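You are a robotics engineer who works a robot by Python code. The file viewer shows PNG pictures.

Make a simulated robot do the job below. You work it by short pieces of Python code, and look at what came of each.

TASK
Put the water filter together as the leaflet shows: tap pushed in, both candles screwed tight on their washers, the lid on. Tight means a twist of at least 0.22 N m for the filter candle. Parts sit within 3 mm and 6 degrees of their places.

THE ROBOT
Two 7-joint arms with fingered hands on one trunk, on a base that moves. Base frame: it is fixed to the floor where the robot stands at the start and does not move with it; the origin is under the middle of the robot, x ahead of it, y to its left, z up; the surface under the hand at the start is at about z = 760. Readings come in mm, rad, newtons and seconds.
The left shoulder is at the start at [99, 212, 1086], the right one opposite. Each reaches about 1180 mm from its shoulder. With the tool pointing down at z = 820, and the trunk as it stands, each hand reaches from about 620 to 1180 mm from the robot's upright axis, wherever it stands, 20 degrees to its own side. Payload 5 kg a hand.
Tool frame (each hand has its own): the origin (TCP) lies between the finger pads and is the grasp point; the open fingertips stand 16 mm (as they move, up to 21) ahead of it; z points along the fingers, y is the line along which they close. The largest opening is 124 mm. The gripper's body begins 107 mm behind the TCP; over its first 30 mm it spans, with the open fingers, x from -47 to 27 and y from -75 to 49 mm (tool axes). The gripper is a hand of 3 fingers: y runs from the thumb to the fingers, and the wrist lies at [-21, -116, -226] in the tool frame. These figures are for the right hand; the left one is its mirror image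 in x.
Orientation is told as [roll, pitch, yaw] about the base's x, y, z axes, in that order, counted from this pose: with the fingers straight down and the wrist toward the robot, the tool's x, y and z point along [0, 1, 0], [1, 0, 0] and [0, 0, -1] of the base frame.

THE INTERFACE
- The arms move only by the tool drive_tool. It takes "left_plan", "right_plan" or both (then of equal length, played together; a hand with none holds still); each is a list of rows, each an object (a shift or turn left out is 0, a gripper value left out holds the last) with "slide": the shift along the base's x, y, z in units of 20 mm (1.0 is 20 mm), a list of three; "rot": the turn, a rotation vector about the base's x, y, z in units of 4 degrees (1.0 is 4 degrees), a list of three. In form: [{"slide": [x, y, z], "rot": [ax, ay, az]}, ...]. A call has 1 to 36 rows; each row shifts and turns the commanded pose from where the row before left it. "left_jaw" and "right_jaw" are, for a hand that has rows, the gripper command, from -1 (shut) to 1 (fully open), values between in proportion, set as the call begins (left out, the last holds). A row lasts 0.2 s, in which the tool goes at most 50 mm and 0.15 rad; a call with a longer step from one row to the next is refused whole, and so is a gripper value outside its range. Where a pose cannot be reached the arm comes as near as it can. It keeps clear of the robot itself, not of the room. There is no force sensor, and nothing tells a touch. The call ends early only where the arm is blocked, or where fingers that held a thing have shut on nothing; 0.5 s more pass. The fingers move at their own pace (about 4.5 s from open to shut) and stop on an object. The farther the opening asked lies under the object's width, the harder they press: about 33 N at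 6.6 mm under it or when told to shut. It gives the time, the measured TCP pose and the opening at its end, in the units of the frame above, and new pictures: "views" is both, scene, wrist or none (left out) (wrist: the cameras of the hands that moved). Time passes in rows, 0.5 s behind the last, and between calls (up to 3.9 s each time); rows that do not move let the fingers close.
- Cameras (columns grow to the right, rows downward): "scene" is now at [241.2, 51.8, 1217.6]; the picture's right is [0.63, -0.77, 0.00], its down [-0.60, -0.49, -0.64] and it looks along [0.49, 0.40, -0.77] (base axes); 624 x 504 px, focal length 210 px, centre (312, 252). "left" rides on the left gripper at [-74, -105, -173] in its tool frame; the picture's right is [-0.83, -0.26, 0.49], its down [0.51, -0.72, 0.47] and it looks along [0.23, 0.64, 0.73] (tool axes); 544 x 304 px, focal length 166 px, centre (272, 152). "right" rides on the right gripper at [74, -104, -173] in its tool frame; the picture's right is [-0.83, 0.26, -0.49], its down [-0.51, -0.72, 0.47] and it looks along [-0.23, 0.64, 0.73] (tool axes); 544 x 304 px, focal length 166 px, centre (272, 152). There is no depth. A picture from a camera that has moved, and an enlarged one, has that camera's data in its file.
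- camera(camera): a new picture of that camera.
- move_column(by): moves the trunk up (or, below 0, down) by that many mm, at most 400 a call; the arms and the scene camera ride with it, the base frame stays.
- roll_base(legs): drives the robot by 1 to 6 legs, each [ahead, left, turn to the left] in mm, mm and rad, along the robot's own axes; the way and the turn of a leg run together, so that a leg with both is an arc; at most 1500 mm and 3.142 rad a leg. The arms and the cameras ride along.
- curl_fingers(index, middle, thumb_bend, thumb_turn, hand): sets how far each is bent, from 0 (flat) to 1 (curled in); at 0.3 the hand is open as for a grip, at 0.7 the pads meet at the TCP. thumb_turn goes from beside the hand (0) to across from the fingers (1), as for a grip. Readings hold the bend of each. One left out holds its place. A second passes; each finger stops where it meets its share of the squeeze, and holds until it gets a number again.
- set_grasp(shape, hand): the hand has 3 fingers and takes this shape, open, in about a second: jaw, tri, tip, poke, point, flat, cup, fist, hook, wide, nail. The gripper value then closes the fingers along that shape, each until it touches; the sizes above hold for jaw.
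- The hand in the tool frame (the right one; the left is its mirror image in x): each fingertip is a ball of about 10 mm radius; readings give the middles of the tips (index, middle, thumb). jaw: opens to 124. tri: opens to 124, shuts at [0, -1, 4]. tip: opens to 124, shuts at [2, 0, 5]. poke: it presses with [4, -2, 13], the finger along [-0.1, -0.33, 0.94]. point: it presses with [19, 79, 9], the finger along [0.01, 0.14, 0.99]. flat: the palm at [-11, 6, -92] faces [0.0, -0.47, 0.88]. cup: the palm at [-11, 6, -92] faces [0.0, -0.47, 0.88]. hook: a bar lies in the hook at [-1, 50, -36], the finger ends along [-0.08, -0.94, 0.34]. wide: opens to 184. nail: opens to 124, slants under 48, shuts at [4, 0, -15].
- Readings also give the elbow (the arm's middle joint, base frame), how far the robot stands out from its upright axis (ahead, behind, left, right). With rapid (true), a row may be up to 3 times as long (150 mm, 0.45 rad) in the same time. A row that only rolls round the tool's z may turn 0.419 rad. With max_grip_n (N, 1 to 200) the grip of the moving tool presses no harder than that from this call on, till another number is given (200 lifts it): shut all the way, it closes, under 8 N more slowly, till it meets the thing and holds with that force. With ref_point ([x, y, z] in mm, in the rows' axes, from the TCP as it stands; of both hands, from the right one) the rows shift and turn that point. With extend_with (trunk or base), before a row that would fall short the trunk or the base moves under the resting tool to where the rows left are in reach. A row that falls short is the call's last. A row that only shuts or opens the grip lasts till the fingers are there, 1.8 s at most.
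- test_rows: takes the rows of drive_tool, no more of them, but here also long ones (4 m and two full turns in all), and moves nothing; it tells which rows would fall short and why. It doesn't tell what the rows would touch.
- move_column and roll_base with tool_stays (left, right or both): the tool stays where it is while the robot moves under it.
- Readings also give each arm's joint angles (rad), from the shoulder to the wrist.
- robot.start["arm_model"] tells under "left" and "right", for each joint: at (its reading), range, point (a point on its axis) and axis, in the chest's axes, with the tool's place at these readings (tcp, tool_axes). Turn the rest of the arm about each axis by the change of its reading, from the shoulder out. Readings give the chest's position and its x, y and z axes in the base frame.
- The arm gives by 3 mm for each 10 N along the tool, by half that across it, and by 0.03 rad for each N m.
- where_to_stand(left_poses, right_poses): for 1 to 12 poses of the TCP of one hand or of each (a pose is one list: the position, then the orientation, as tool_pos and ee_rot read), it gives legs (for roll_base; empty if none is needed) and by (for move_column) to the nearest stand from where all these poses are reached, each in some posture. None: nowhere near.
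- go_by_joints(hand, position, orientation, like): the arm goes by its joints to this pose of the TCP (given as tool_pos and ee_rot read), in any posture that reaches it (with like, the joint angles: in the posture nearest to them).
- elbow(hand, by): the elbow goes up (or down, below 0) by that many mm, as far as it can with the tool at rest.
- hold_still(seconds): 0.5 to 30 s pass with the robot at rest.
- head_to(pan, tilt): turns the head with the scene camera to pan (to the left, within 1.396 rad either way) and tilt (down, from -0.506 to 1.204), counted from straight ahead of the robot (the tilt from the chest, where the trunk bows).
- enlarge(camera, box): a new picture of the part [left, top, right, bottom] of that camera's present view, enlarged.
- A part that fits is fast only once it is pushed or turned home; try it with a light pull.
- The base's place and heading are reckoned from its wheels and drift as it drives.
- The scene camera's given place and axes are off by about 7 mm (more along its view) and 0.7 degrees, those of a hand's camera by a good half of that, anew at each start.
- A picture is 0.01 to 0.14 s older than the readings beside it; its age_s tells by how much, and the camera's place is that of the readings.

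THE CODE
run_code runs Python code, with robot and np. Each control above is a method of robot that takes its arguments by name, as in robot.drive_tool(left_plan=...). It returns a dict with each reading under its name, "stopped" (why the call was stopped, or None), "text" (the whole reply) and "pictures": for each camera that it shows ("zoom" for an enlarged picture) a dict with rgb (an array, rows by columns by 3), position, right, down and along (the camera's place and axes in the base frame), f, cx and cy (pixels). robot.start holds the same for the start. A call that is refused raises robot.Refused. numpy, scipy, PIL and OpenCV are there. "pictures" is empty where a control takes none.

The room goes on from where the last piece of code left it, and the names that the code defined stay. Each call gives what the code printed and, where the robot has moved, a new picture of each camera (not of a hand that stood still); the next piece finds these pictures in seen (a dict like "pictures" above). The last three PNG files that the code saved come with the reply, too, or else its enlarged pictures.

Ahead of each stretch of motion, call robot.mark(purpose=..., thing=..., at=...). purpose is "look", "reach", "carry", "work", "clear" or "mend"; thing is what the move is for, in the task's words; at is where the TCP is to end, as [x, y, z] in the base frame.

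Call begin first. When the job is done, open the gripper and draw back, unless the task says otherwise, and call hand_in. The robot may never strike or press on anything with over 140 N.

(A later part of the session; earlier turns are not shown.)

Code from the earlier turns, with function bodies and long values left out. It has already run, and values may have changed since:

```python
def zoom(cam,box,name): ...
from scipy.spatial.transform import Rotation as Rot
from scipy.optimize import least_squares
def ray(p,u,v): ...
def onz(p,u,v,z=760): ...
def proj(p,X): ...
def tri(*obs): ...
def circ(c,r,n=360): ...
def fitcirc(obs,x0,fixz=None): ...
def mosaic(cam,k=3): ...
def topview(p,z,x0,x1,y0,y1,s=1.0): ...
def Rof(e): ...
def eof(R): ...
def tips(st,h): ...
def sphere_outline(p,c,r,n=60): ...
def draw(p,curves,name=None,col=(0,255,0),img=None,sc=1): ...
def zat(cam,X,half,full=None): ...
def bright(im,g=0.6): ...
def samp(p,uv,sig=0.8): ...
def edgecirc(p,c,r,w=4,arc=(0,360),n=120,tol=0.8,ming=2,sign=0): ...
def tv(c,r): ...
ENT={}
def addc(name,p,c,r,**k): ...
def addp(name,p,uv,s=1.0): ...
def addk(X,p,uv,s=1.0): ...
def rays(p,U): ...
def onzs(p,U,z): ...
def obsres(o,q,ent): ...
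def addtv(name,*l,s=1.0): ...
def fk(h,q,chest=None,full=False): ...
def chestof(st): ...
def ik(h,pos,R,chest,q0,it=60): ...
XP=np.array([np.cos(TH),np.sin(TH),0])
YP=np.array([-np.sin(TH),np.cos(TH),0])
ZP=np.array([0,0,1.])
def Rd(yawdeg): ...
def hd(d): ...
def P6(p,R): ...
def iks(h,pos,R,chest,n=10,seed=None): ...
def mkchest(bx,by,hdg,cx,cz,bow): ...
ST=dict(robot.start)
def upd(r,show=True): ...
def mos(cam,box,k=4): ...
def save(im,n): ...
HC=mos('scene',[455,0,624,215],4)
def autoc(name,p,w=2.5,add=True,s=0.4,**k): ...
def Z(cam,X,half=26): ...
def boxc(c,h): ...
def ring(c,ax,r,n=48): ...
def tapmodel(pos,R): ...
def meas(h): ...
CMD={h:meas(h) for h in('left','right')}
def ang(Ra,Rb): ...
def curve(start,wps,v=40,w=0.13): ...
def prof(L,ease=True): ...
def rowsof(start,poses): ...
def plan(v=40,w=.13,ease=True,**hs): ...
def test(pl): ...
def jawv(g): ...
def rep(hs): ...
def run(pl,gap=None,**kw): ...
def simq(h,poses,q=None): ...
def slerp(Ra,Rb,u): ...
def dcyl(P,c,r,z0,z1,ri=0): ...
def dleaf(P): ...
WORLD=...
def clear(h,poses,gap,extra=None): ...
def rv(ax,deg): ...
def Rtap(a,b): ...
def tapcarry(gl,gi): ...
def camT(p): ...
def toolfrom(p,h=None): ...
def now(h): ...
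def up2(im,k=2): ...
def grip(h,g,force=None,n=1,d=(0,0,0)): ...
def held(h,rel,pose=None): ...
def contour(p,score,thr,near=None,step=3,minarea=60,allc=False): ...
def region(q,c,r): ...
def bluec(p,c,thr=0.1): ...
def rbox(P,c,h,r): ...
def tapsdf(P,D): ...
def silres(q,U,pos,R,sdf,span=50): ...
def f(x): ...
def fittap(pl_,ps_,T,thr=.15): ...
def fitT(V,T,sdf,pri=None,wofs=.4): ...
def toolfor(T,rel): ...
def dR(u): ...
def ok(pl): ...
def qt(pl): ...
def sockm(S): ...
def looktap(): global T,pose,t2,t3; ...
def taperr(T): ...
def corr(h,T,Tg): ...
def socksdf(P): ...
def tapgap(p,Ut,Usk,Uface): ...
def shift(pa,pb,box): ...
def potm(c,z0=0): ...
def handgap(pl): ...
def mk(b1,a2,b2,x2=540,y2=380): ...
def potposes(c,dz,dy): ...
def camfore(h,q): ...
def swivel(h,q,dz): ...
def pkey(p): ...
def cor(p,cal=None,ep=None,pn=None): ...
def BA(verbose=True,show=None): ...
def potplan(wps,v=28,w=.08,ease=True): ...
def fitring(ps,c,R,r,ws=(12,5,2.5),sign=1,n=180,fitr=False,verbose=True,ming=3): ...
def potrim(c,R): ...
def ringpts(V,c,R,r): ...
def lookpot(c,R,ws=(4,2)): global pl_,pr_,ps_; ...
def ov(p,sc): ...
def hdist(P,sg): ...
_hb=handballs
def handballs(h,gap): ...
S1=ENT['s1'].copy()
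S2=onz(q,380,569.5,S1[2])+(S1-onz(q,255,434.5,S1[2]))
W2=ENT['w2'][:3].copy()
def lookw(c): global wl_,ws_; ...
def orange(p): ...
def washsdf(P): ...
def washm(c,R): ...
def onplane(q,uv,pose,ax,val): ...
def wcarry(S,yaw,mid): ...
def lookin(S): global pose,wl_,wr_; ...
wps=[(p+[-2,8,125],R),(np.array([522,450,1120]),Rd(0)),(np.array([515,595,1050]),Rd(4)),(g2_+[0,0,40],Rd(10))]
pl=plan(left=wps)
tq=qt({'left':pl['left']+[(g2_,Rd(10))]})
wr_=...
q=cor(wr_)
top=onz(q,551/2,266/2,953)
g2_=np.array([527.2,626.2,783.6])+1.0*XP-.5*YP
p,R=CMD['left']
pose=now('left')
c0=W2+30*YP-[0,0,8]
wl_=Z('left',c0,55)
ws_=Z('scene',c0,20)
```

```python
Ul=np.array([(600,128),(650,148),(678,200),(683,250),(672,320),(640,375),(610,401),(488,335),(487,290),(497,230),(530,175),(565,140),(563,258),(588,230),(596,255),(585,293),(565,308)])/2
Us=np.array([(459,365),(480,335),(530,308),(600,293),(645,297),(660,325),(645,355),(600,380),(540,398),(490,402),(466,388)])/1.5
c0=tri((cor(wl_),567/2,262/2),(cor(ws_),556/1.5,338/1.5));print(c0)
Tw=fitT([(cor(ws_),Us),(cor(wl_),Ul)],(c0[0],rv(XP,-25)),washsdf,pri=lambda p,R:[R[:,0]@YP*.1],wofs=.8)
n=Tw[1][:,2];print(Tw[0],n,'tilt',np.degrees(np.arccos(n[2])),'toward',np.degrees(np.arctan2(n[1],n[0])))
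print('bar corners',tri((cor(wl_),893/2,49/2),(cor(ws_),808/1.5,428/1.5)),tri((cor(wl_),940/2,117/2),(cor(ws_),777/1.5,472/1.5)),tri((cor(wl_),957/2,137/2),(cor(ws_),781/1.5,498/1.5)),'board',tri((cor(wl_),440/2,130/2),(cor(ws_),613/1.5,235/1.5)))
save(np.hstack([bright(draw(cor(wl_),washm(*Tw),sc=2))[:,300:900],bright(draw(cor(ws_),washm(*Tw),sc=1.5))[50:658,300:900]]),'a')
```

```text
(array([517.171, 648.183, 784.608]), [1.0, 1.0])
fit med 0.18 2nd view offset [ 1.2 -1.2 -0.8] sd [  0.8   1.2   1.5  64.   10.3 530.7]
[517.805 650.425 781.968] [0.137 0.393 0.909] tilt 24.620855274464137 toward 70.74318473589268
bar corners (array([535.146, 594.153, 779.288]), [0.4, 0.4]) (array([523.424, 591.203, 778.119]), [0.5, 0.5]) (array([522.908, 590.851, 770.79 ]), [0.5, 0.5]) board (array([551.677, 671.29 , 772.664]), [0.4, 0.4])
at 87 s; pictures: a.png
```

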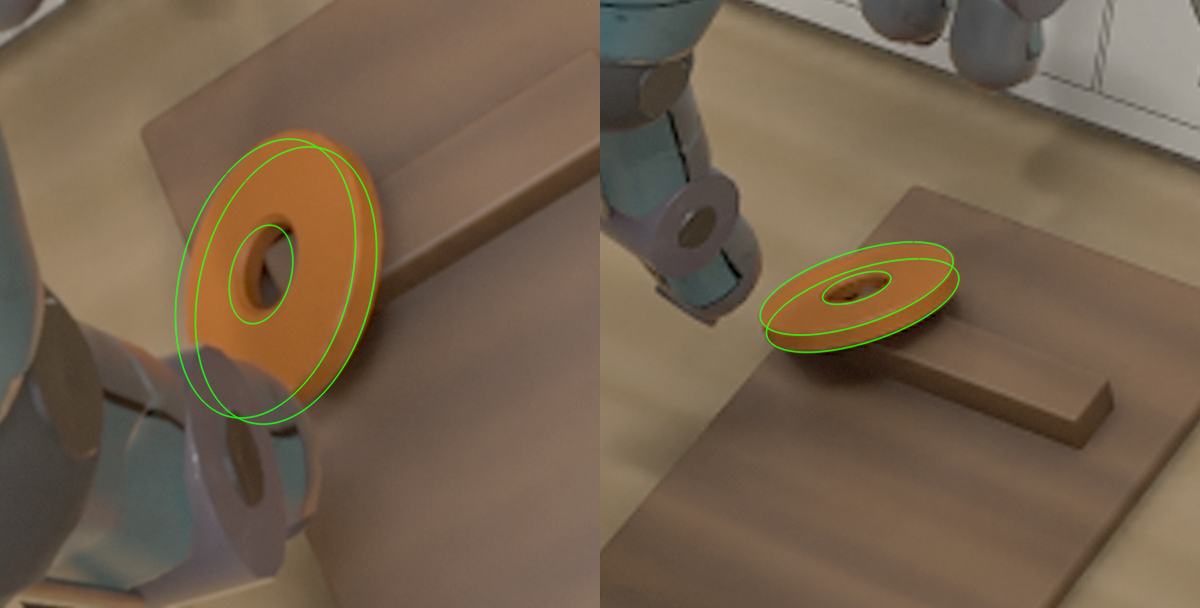

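```python
print(ST['left_bend'])
def loc(P): return np.stack([P@XP,P@YP,P[:,2]],1)
WORLD['board']=lambda P:np.minimum(rbox(loc(P),[611.5,474.5,765.6],[87,42,4.1],.1),rbox(loc(P),[657.7,476,773.7],[6,30,4],.1))
def cand(c): return lambda P:np.minimum(dcyl(P,c,22.5,760,866),dcyl(P,c,16,760,884))
WORLD['cA']=cand(ENT['cA']);WORLD['cB']=cand(ENT['cB']);WORLD['table']=lambda P:np.hypot(np.maximum(0,390-P@XP),np.maximum(0,P[:,2]-761.5))
wm=Tw[0]-2*n
for tilt in(24.6,20,16):
  for yaw in(-25,-35,-45,-55,-65):
    R=rv(hd(70.7+90),tilt)@Rd(yaw);g=wm-R@[0,-1,3.5]
    out=[]
    for gg in(26,35):
        tp=g+np.array([[-12,gg,5],[12,gg,5],[0,-gg-3,3.3]])@R.T;out.append((np.minimum(WORLD['board'](tp),WORLD['table'](tp))-9).round(1))
    tp=g+np.array([[-12,26,5],[12,26,5],[0,-29,3.3]])@R.T
    B,r_=handballs('left',52);print(tilt,yaw,*out,'offplane',((tp-wm)@n).round(1),'cB',(WORLD['cB'](B@R.T+g)-r_).min().round(),'leaf',(dleaf(B@R.T+g)-r_).min().round())
```

```text
[0.52, 0.5, 0.52, 1.0]
24.6 -25 [ 3.6 -3.8  1.8] [ 6.5 -3.4  5. ] offplane [-1.5 -1.5  0.2] cB 14.0 leaf 28.0
24.6 -35 [ 1.6 -1.7  2.1] [ 6.4 -0.7  5.7] offplane [-1.5 -1.5  0.2] cB 7.0 leaf 32.0
24.6 -45 [1.5 0.5 3.1] [4.4 2.1 3.2] offplane [-1.5 -1.5  0.2] cB 2.0 leaf 38.0
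24.6 -55 [2.7 2.6 3. ] [4.9 4.8 0.8] offplane [-1.5 -1.5  0.2] cB -2.0 leaf 44.0
24.6 -65 [3.6 4.6 1.5] [ 6.3  7.3 -1.2] offplane [-1.5 -1.5  0.2] cB -1.0 leaf 51.0
20 -25 [ 2.8 -3.1  2. ] [ 5.3 -2.8  5.3] offplane [-2.7 -0.8  0.4] cB 25.0 leaf 30.0
20 -35 [ 0.3 -1.4  2.6] [ 5.2 -0.6  6.4] offplane [-3.  -1.2  0.8] cB 17.0 leaf 34.0
20 -45 [-0.2  0.3  3.8] [2.4 1.7 4.3] offplane [-3.3 -1.6  1.2] cB 11.0 leaf 39.0
20 -55 [0.8 2.1 4.2] [2.6 3.9 2.5] offplane [-3.6 -2.   1.5] cB 8.0 leaf 45.0
20 -65 [1.5 3.8 3. ] [3.7 6.  0.8] offplane [-3.7 -2.4  1.8] cB 7.0 leaf 51.0
16 -25 [ 2.2 -2.5  2.2] [ 4.3 -2.3  5.5] offplane [-3.7 -0.1  0.6] cB 34.0 leaf 31.0
16 -35 [-0.8 -1.2  3.1] [ 4.2 -0.5  7.1] offplane [-4.3 -0.9  1.3] cB 26.0 leaf 35.0
16 -45 [-1.8  0.3  4.4] [0.7 1.3 5.4] offplane [-4.9 -1.6  2. ] cB 20.0 leaf 40.0
16 -55 [-1.   1.7  5.3] [0.5 3.1 3.9] offplane [-5.3 -2.4  2.7] cB 17.0 leaf 45.0
16 -65 [-0.4  3.   4.3] [1.4 4.8 2.5] offplane [-5.6 -3.1  3.2] cB 16.0 leaf 51.0
at 87 s; pictures: none, as the robot has not moved
```

```python
TIP3=np.array([[-12,26,5],[12,26,5],[-.7,-29,3.4]])
def wgrip(yaw,off):
    def mkp(x):
        R=Rot.from_rotvec([x[0],x[1],0]).as_matrix()@Rd(yaw);return wm-R@[-1,-1.5,x[2]],R
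    s=least_squares(lambda x:(mkp(x)[0]+TIP3@mkp(x)[1].T-wm)@n-off,[0,0,4]);return mkp(s.x)
for yaw,off in[(-28,[-1,1.6,0]),(-33,[-1,.8,0]),(-38,[-1,.2,.3]),(-33,[-1.5,.8,.5])]:
    g,R=wgrip(yaw,np.array(off));tp=g+TIP3@R.T;B,r_=handballs('left',52);D=WORLD['cB'](B@R.T+g)-r_
    print(yaw,g.round(1),np.degrees(np.arccos(-R[2,2])).round(1),(np.minimum(WORLD['board'](tp),WORLD['table'](tp))-9).round(1),'cB',D.min().round(),D.argmin())
hz=Z('scene',pose[0]+pose[1]@[0,-40,-110],48);B,r_=handballs('left',57);save(bright(draw(cor(hz),[sphere_outline(cor(hz),pose[0]+pose[1]@b,k) for b,k in zip(B,r_)],sc=2),.8),'a')
hr=Z('right',pose[0]+pose[1]@[0,-40,-110],70);save(bright(draw(cor(hr),[sphere_outline(cor(hr),pose[0]+pose[1]@b,k) for b,k in zip(B,r_)],sc=2),.8),'b')
Hq=cor(HC);sr=HC['st'];pr0=(np.array(sr['right_tool_pos']),Rof(sr['right_ee_rot']));B,r_=handballs('right',124);save(bright(draw(Hq,[sphere_outline(Hq,pr0[0]+pr0[1]@b,k) for b,k in zip(B,r_)]),.7),'c')
```

```text
-28 [519.6 651.2 784. ] 19.0 [ 3.7 -0.6  1.4] cB 22.0 14
-33 [519.6 651.1 783.8] 21.0 [ 2.7 -0.2  1.6] cB 13.0 15
-38 [519.7 651.  783.8] 22.3 [2.  0.3 2.3] cB 8.0 15
-33 [519.6 651.  784. ] 19.6 [ 2.3 -0.3  2.1] cB 17.0 15
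at 87 s; pictures: a.png, b.png, c.png
```

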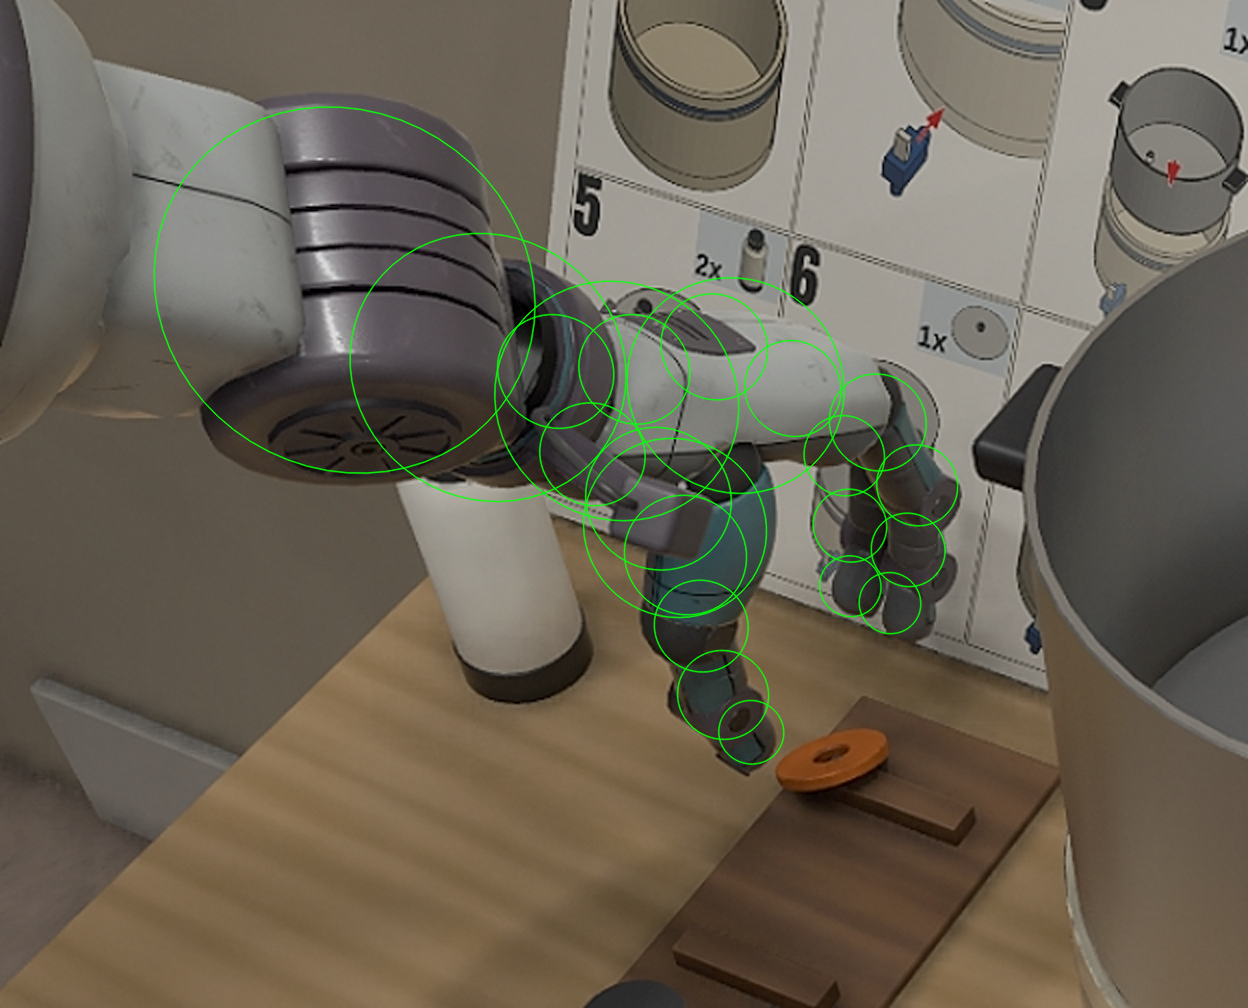

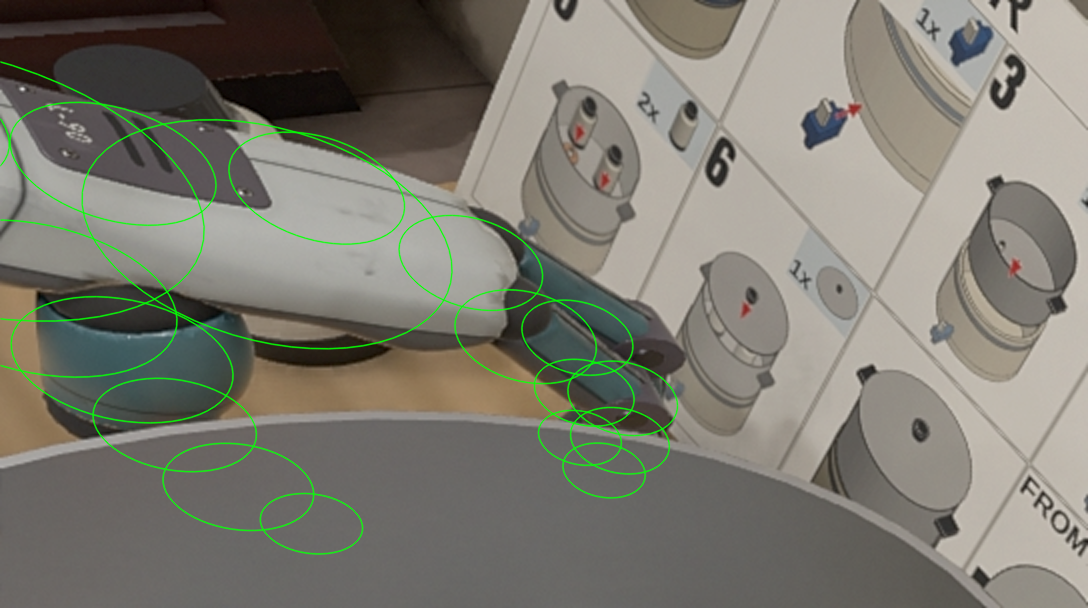

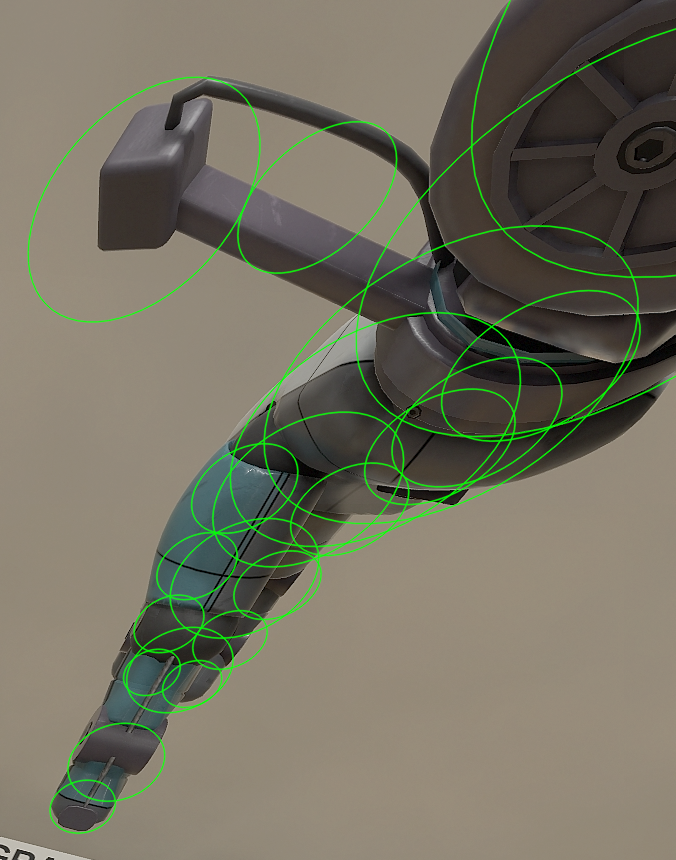

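```python
def handballs(h,gap):
    P,r_=_hb(h,gap);r_=r_.copy();r_[17]=19;r_[16]=54;E=np.array([[-28,15,-112],[-32,-20,-132],[-38,-50,-152],[-38,-66,-163]],float)
    if h=='left': E[:,0]*=-1
    return np.vstack([P,E]),np.r_[r_,17,18,20,20]
B,r_=handballs('right',124);save(bright(draw(Hq,[sphere_outline(Hq,pr0[0]+pr0[1]@b,k) for b,k in list(zip(B,r_))[-4:]]),.7)[250:600,250:],'c')
for yaw,off in[(-20,[-1.5,2.5,0]),(-24,[-1.5,2.2,0]),(-28,[-1.5,1.8,.3]),(-28,[-2,1.8,.5]),(-33,[-2,1.2,.5])]:
    g,R=wgrip(yaw,np.array(off));tp=g+TIP3@R.T;B,r_=handballs('left',52);D=WORLD['cB'](B@R.T+g)-r_
    print(yaw,g.round(1),np.degrees(np.arccos(-R[2,2])).round(1),(np.minimum(WORLD['board'](tp),WORLD['table'](tp))-9).round(1),'cB',D.min().round(),D.argmin())
```

```text
-20 [519.5 651.2 784.1] 15.2 [ 4.8 -1.4  1.6] cB 31.0 21
-24 [519.5 651.1 784.1] 16.2 [ 4.4 -0.8  1.4] cB 26.0 21
-28 [519.5 651.1 784.1] 17.2 [ 3.3 -0.4  1.7] cB 23.0 21
-28 [519.5 651.  784.1] 15.9 [ 3.  -0.4  1.9] cB 26.0 21
-33 [519.6 650.9 784. ] 17.5 [1.8 0.1 2.1] cB 20.0 22
at 87 s; pictures: c.png
```

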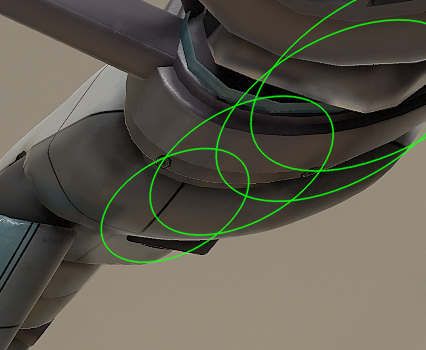

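```python
g,R=wgrip(-33,np.array([-2,1.2,.5]));g=g+[-.5,.6,0]
pl=plan(v=16,w=.12,left=[(g-R[:,2]*22+[0,0,4],slerp(R,CMD['left'][1],.05)),(g+[0,0,.6],R)]);clear('left',pl['left'],52);tq=qt(pl);print(tq)
def lookw2(Tw):
    global wl_,ws_,pose
    pose=now('left');wl_=Z('left',Tw[0],60);ws_=Z('scene',Tw[0],22);tp=pose[0]+np.array(ST['left_fingertips'])@pose[1].T
    save(bright(draw(cor(wl_),[sphere_outline(cor(wl_),c_,9) for c_ in tp]+washm(*Tw)[:2],sc=2)),'a');save(bright(draw(cor(ws_),[sphere_outline(cor(ws_),c_,9) for c_ in tp]+washm(*Tw)[:2],sc=1.5)),'b');L_=(tp-Tw[0])@Tw[1];print('off-plane',(L_[:,2]+2).round(1),'radial',np.hypot(L_[:,0],L_[:,1]).round(1),ST['left_bend'])
if 'every' in tq:
    robot.mark(purpose='mend',thing='washer',at=[float(v) for v in g])
    r=run(pl,gap={'left':50});lookw2(Tw)
```

```text
left clearance {'cB': (21, 'row', 9, 'ball', 22), 'table': (5, 'row', 9, 'ball', 2), 'leaf': (35, 'row', 9, 'ball', 8), 'board': (0, 'row', 9, 'ball', 1)}
every row is in reach
["left joints allow a turn about the tool's z of: [1.92, -0.524]"]
t 89.7 chest [8.6, -0.3, 1356.3]
left [519.5 652.3 784.9] err [0.4 0.8 0.3] roterr [-0.15 -0.31  0.1 ] gap 50.8 tips [[-11.0, 35.2, 5.0], [12.4, 35.0, 5.2], [0.3, -35.8, 3.8]] 
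   q [1.047, 1.365, -1.534, 1.162, 2.843, -0.827, -1.522] elbow [125.1, 673.2, 1262.0]
left settled [519.2 652.3 784.2] err [ 0.1  0.8 -0.4] [-0.05 -0.26 -0.02]
off-plane [-1.   2.   0.7] radial [36.8 38.2 35.4] [0.54, 0.54, 0.54, 1.0]
at 90 s; pictures: scene, left, a.png, b.png
```

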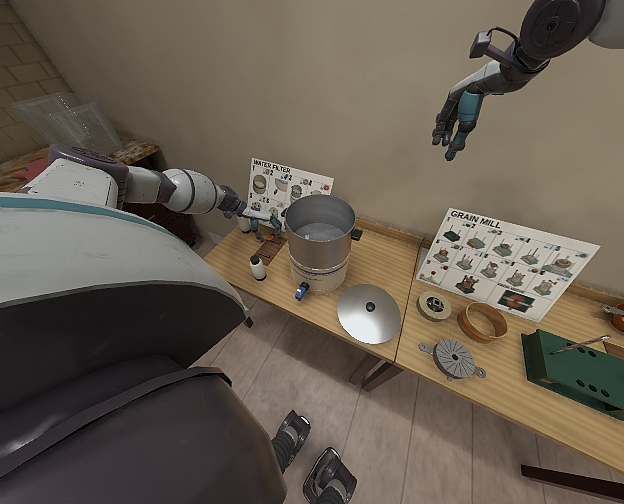

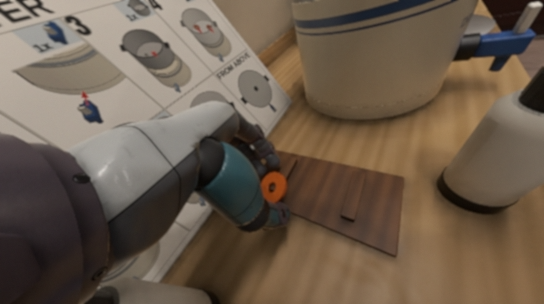

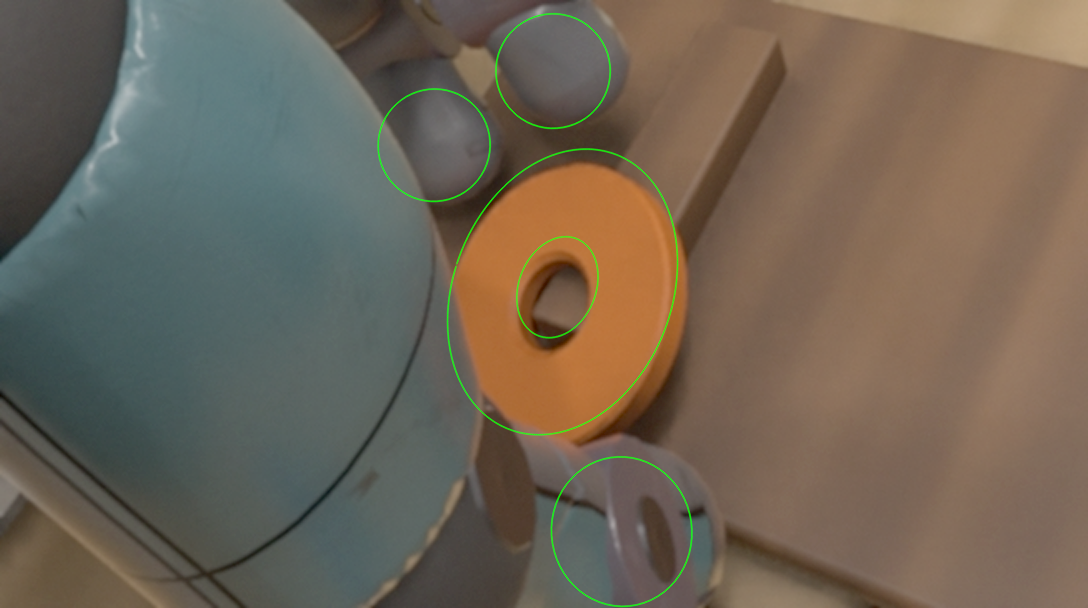

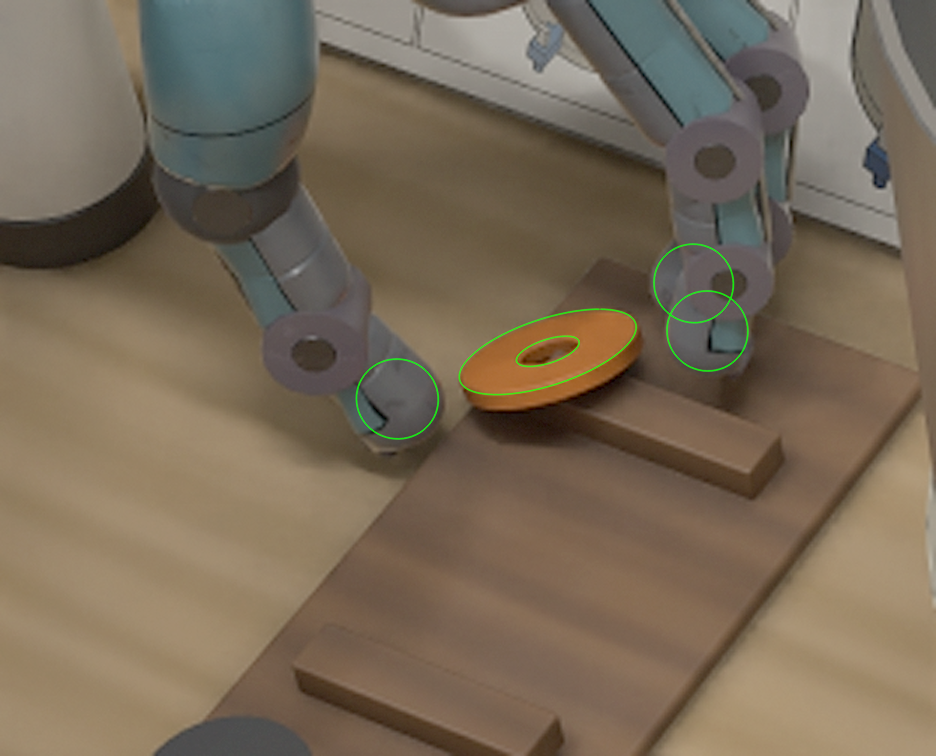

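```python
R=CMD['left'][1];r=grip('left',39,n=2,d=-1.5*R[:,1]+[0,0,-.5]);lookw2(Tw)
```

```text
["left joints allow a turn about the tool's z of: [1.92, -0.524]"]
t 90.8 chest [8.6, -0.2, 1356.3]
left [518.4 652.  784.4] err [ 0.6 -0.3  0.5] roterr [-0.12 -0.26  0.1 ] gap 39.0 tips [[-12.7, 29.1, 4.9], [12.1, 28.5, 4.5], [-0.2, -30.3, 4.5]] 
   q [1.047, 1.367, -1.534, 1.162, 2.843, -0.827, -1.522] elbow [122.5, 673.6, 1259.2]
left settled [518.5 652.6 784.3] err [0.7 0.3 0.3] [ 0.06 -0.19  0.01]
off-plane [-1.2  2.6  0.2] radial [30.8 31.3 30.6] [0.58, 0.58, 0.57, 1.0]
at 91 s; pictures: scene, left, a.png, b.png
```

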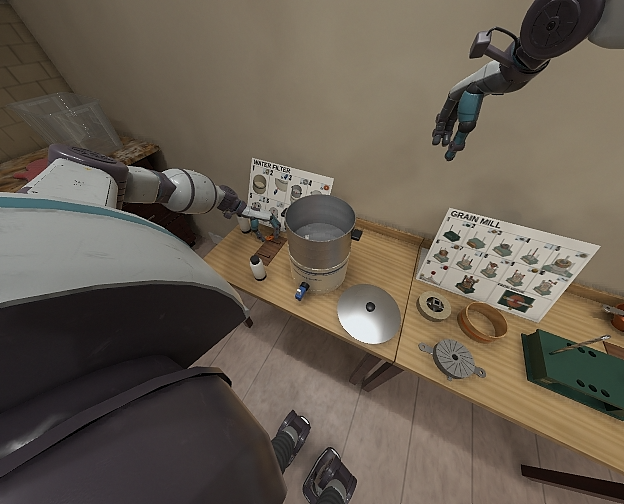

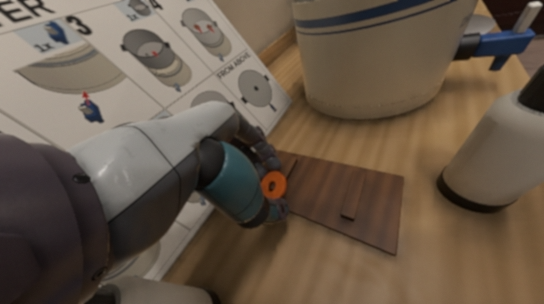

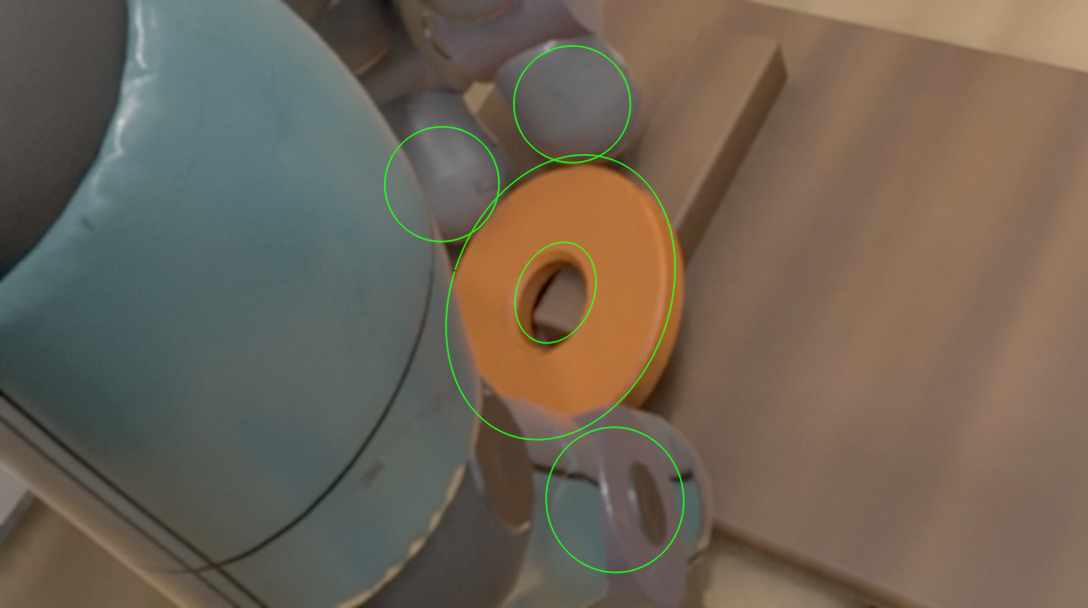

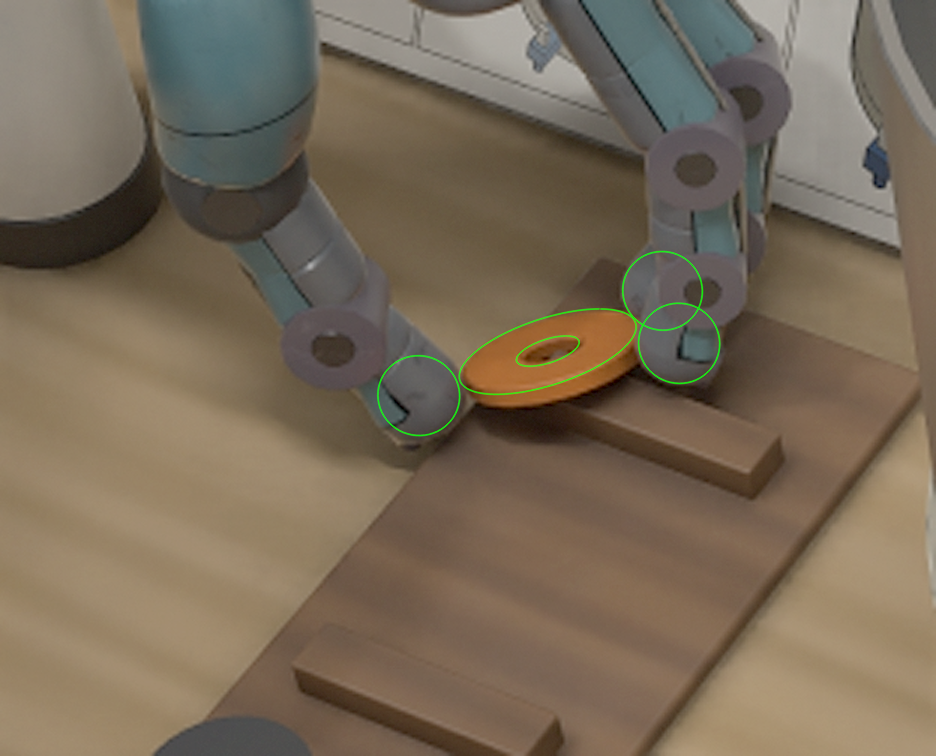

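```python
r=grip('left',33.5,9,n=3);lookw2(Tw)
```

```text
["left joints allow a turn about the tool's z of: [1.92, -0.524]"]
t 92.4 chest [8.6, -0.3, 1356.3]
left [518.5 652.  784.6] err [ 0.7 -0.3  0.7] roterr [-0.12 -0.26  0.1 ] gap 35.2 tips [[-13.0, 26.2, 4.6], [11.6, 28.1, 4.5], [-0.4, -29.0, 3.0]] 
   q [1.047, 1.367, -1.534, 1.162, 2.843, -0.827, -1.522] elbow [122.5, 673.6, 1259.2]
left settled [518.5 652.6 784.5] err [0.7 0.4 0.6] [ 0.07 -0.2   0.02]
off-plane [-0.7  2.8  1.9] radial [28.3 30.8 29.3] [0.59, 0.59, 0.59, 1.0]
at 92 s; pictures: scene, left, a.png, b.png
```

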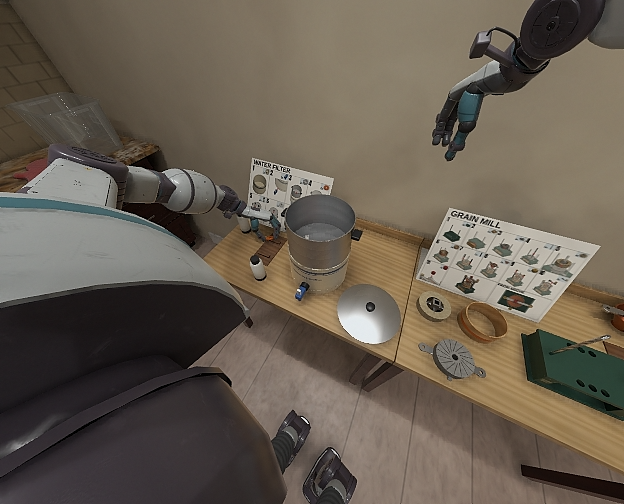

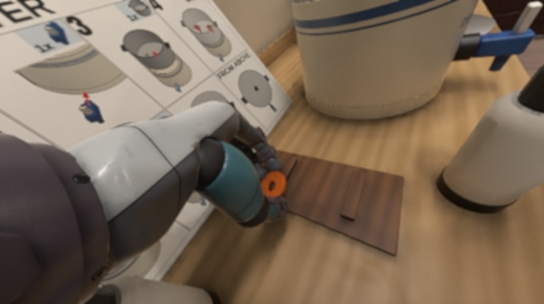

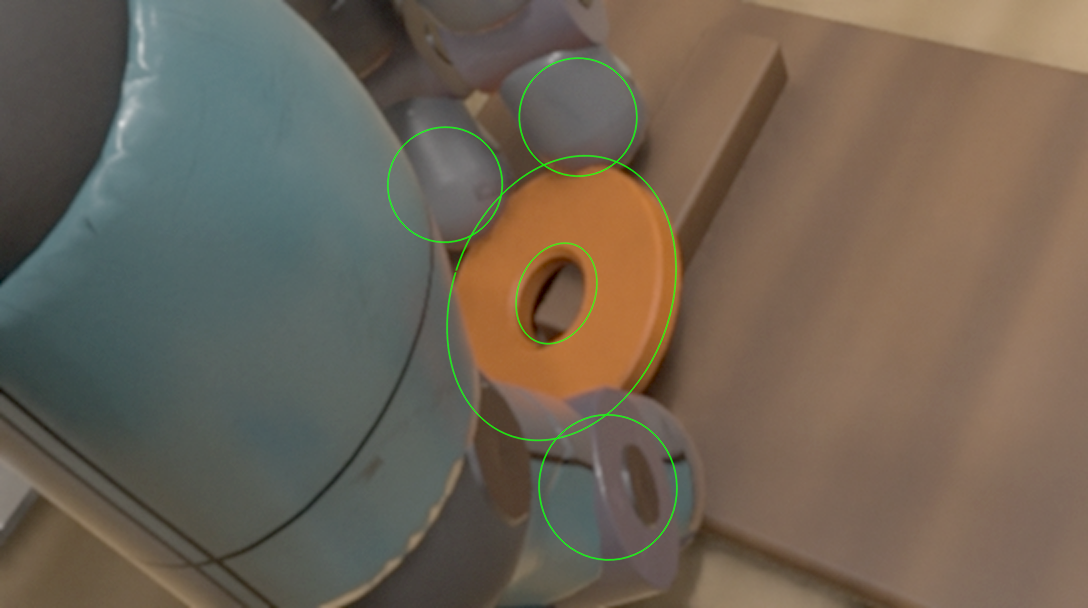

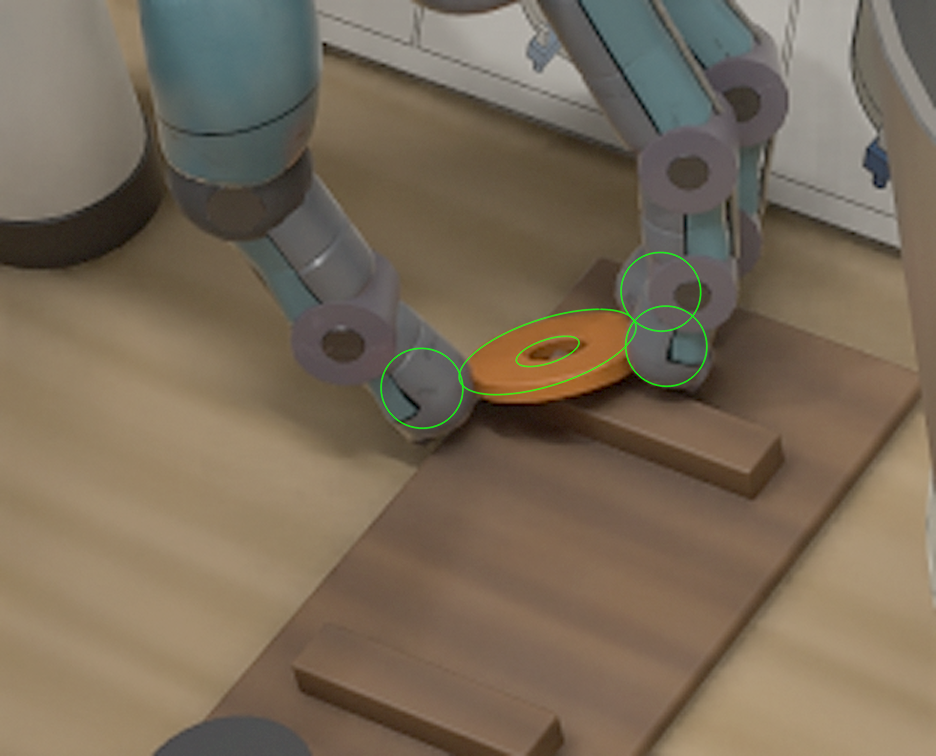

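```python
robot.mark(purpose='carry',thing='washer',at=[float(v) for v in S1-[0,0,3]])
p,R=CMD['left'];pl=plan(v=10,w=.08,left=[(p+[0,0,15],R),(p+[-3,-8,55],slerp(R,Rd(-28),.8))]);tq=qt(pl);print(tq)
wr0=(pose[1].T@(Tw[0]-pose[0]),pose[1].T@Tw[1])
if 'every' in tq:
    r=run(pl);Tw=held('left',wr0);lookw2(Tw);save(np.hstack([bright(up2(wl_['rgb']))[:,300:900],bright(up2(ws_['rgb']))[200:808,400:1000]]),'c')
```

```text
every row is in reach
["left joints allow a turn about the tool's z of: [2.443, -0.175]"]
t 95.0 chest [9.4, 0.2, 1355.0]
left [515.8 643.3 838. ] err [ 1.  -1.  -0.9] roterr [-0.37 -0.26  0.02] gap 31.8 tips [[-12.1, 24.6, 4.4], [12.1, 25.8, 5.6], [-0.3, -27.0, 3.9]] 
   q [1.042, 1.536, -1.435, 1.518, 2.405, -0.504, -1.155] elbow [70.7, 688.1, 1318.9]
left settled [515.4 643.2 838.2] err [ 0.6 -1.  -0.7] [-0.32 -0.1   0.  ]
left settled [515.4 643.2 838.2] err [ 0.6 -1.  -0.7] [-0.32 -0.1   0.  ]
off-plane [-0.4  1.7  1. ] radial [26.5 29.  27.3] [0.6, 0.59, 0.6, 1.0]
at 95 s; pictures: scene, left, a.png, b.png, c.png
```

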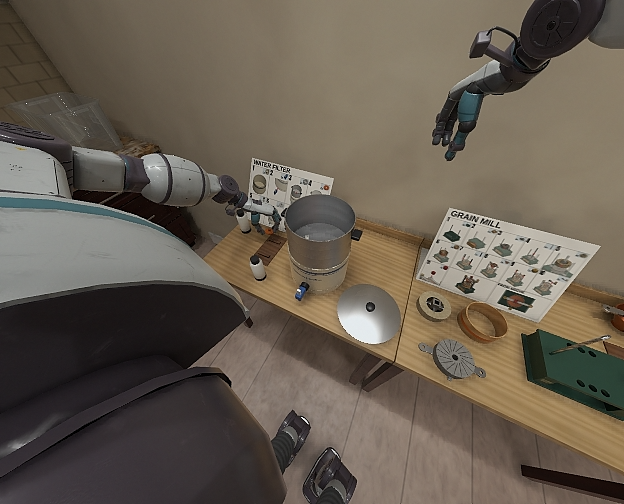

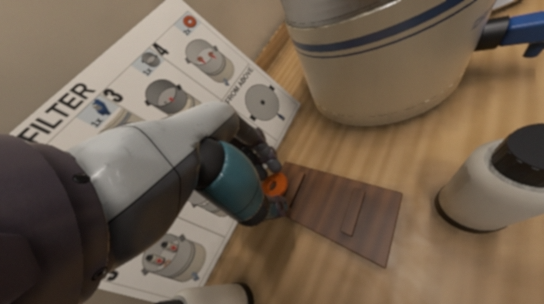

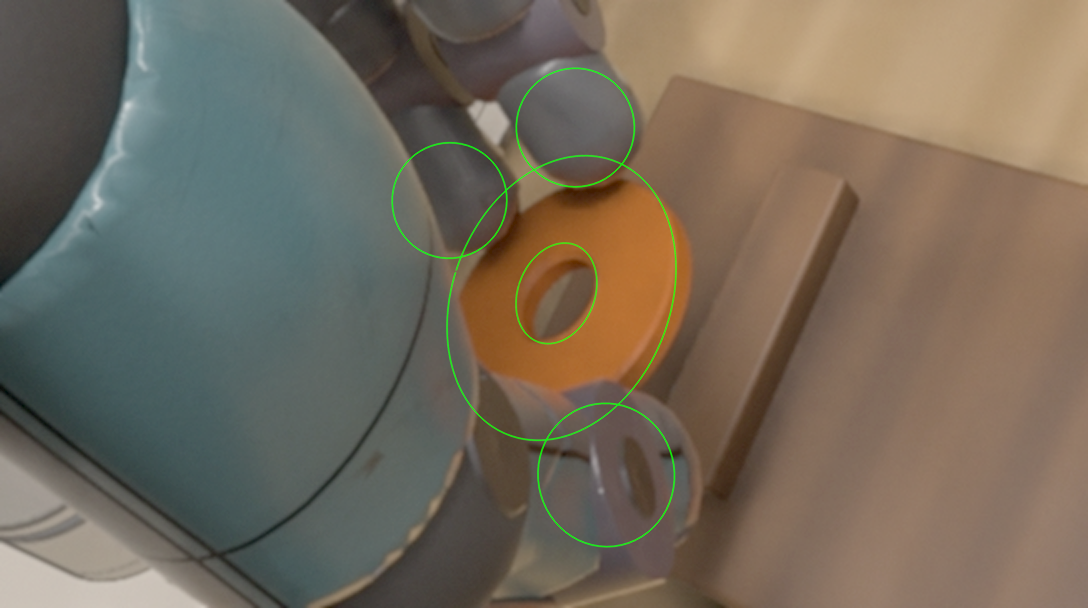

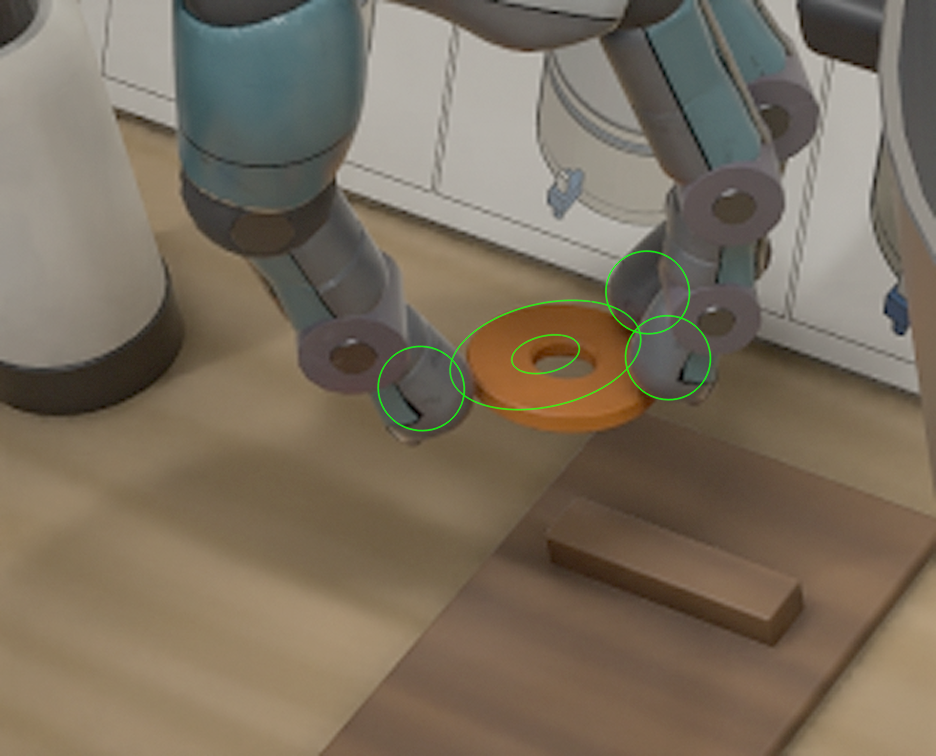

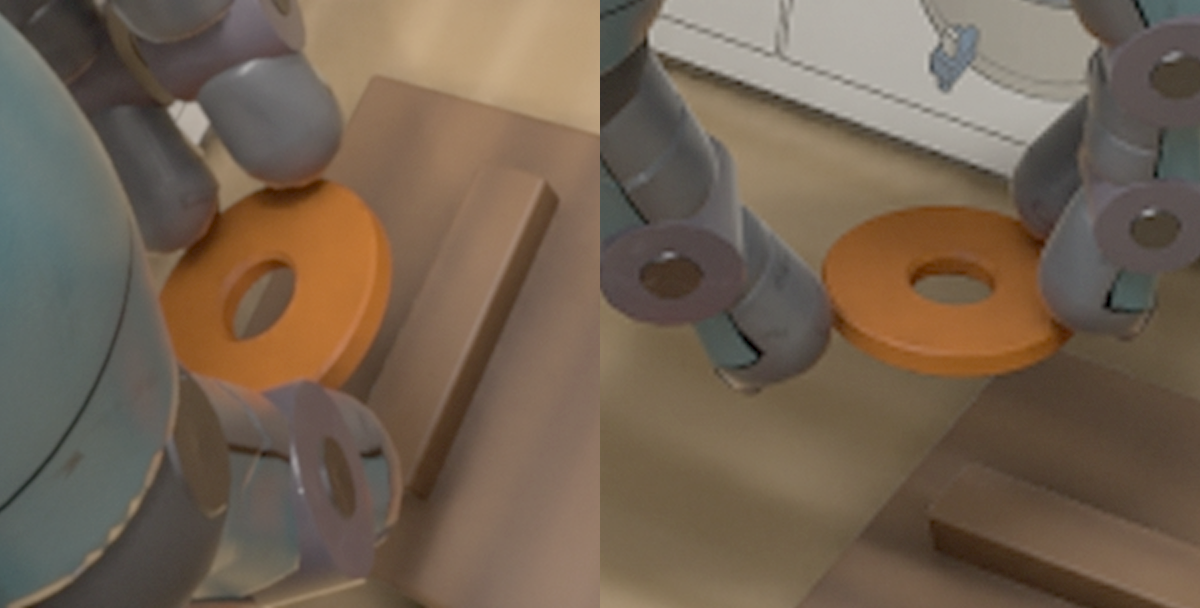

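```python
lookw2(Tw);save(np.hstack([bright(up2(wl_['rgb']))[:,300:900],bright(up2(ws_['rgb']))[200:808,400:1000]]),'c')
import os;os.remove('a.png');os.remove('b.png')
save(Z('scene',[520,640,790],45),'d')
```

```text
left settled [515.4 643.2 838.2] err [ 0.6 -1.  -0.7] [-0.32 -0.1   0.  ]
off-plane [-0.4  1.7  1. ] radial [26.5 29.  27.3] [0.6, 0.59, 0.6, 1.0]
at 95 s; pictures: c.png, d.png
```

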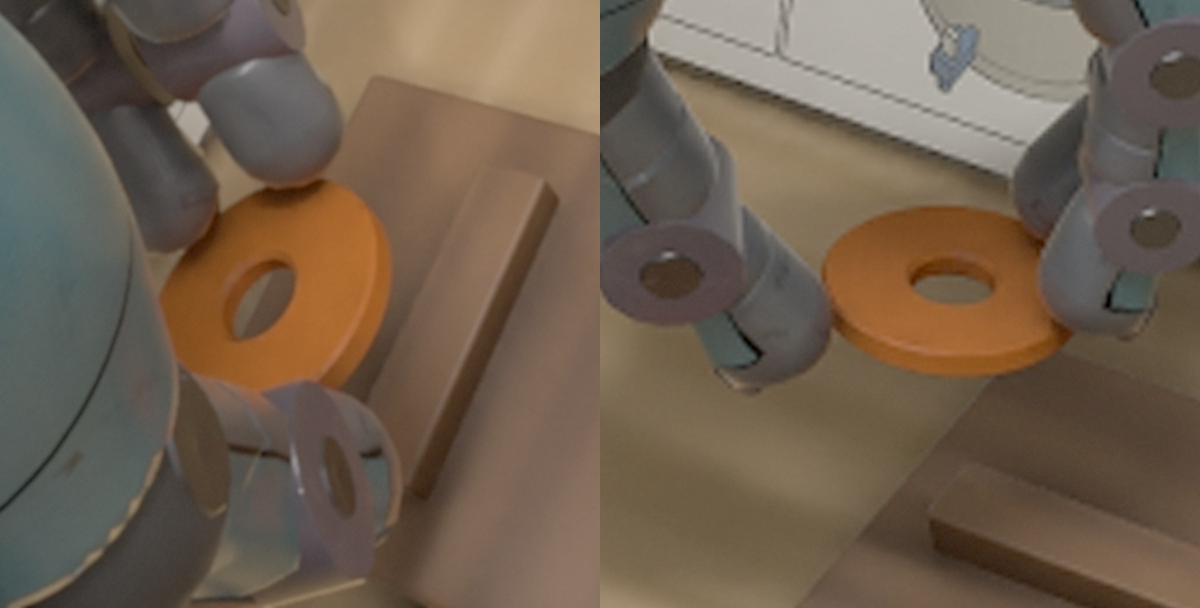

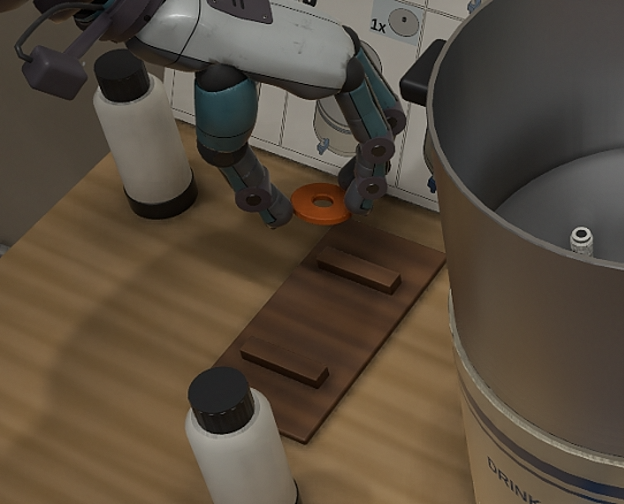

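```python
Ul=np.array([(620,180),(655,190),(685,230),(692,275),(680,325),(650,375),(462,300),(480,258),(530,205),(560,188),(535,333),(545,300),(570,272),(595,268),(593,295),(570,325),(545,339)])/2
Us=(np.array([(822,275),(845,232),(890,212),(940,206),(1000,213),(835,325),(880,360),(950,376),(1020,366),(1060,345),(915,285),(950,275),(990,290),(955,303)])+[-200,200])/2
Tw=fitT([(cor(ws_),Us),(cor(wl_),Ul)],(Tw[0]-[0,0,3],rv(hd(60),12)@Tw[1]),washsdf,pri=lambda p,R:[R[:,0]@YP*.1],wofs=.8)
n=Tw[1][:,2];print(Tw[0],n,'tilt',np.degrees(np.arccos(n[2])),'toward',np.degrees(np.arctan2(n[1],n[0])));tp=pose[0]+np.array(ST['left_fingertips'])@pose[1].T;print('offplane',(tp-Tw[0])@n+2)
BAR=np.array([657.7*XP+472*YP])[0]+[0,0,777.7];print(BAR)
D=Rot.align_vectors([ZP],[n])[0].as_matrix();p,R=CMD['left'];gB=(BAR+[0,0,4.7]+D@(p-Tw[0]),D@R);print(gB[0],np.degrees(eof(gB[1])))
pl=plan(v=10,w=.06,left=[(gB[0]+[0,0,14],gB[1]),gB]);clear('left',pl['left'],33);print(qt(pl),len(pl['left']))
```

```text
fit med 0.15 2nd view offset [-1.1 -0.1 -0.6] sd [  0.7   1.    1.2  13.3  21.3 501.2]
[519.553 641.844 830.005] [ 0.241 -0.022  0.97 ] tilt 13.986463189651698 toward -5.144695351774056
offplane [10.281 10.336 -1.449]
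[522.899 618.005 777.7  ]
[516.146 620.606 789.876] [  2.479 -13.967 -29.725]
left clearance {'table': (8, 'row', 7, 'ball', 2), 'leaf': (56, 'row', 7, 'ball', 1), 'board': (0, 'row', 7, 'ball', 2)}
every row is in reach 8
at 95 s; pictures: scene
```

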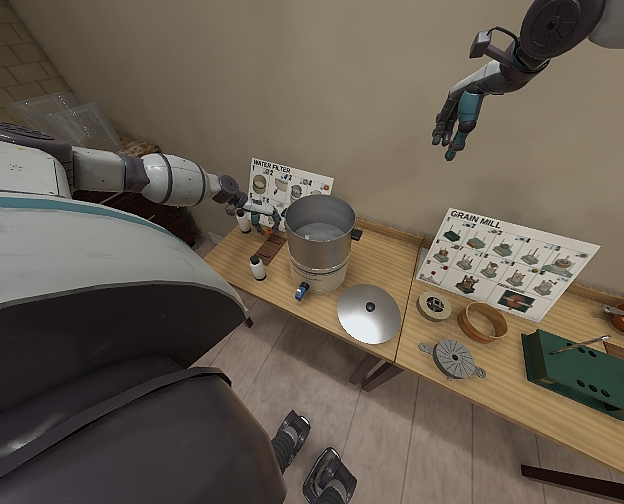

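```python
D2=rv(ZP,22)@D;gB=(BAR+[0,0,5.2]+D2@(p-Tw[0]),D2@R)
pl=plan(v=10,w=.07,left=[(gB[0]+[0,0,12],gB[1]),gB]);clear('left',pl['left'],33);tq=qt(pl);print(tq,len(pl['left']))
wr0=(pose[1].T@(Tw[0]-pose[0]),pose[1].T@Tw[1])
if 'every' in tq:
    robot.mark(purpose='mend',thing='washer',at=[float(v) for v in gB[0]])
    r=run(pl);Tw=held('left',wr0);lookw2(Tw);print(Tw[0]-BAR)
```

```text
left clearance {'cA': (34, 'row', 9, 'ball', 17), 'table': (9, 'row', 9, 'ball', 2), 'leaf': (57, 'row', 9, 'ball', 1), 'board': (0, 'row', 9, 'ball', 2)}
every row is in reach 10
["left joints allow a turn about the tool's z of: [0.0, -4.887]"]
t 101.3 chest [7.0, 1.6, 1357.5]
left [516.2 617.8 790.8] err [ 0.5 -0.1  0.4] roterr [-0.06  0.11 -0.2 ] gap 31.8 tips [[-12.1, 24.6, 4.4], [12.1, 25.8, 5.6], [-0.5, -26.3, 3.4]] 
   q [-0.349, 1.164, 0.108, 1.7, 1.157, -0.253, -0.087] elbow [-44.1, 651.8, 1178.9]
left settled [516.6 617.8 789.6] err [ 0.9 -0.  -0.7] [ 0.07  0.07 -0.27]
left settled [516.6 617.8 789.6] err [ 0.9 -0.  -0.7] [ 0.07  0.07 -0.27]
off-plane [10.3 10.3 -0.8] radial [23.4 22.9 30.7] [0.6, 0.59, 0.6, 1.0]
[-0.233  0.658  4.956]
at 101 s; pictures: scene, left, a.png, b.png
```

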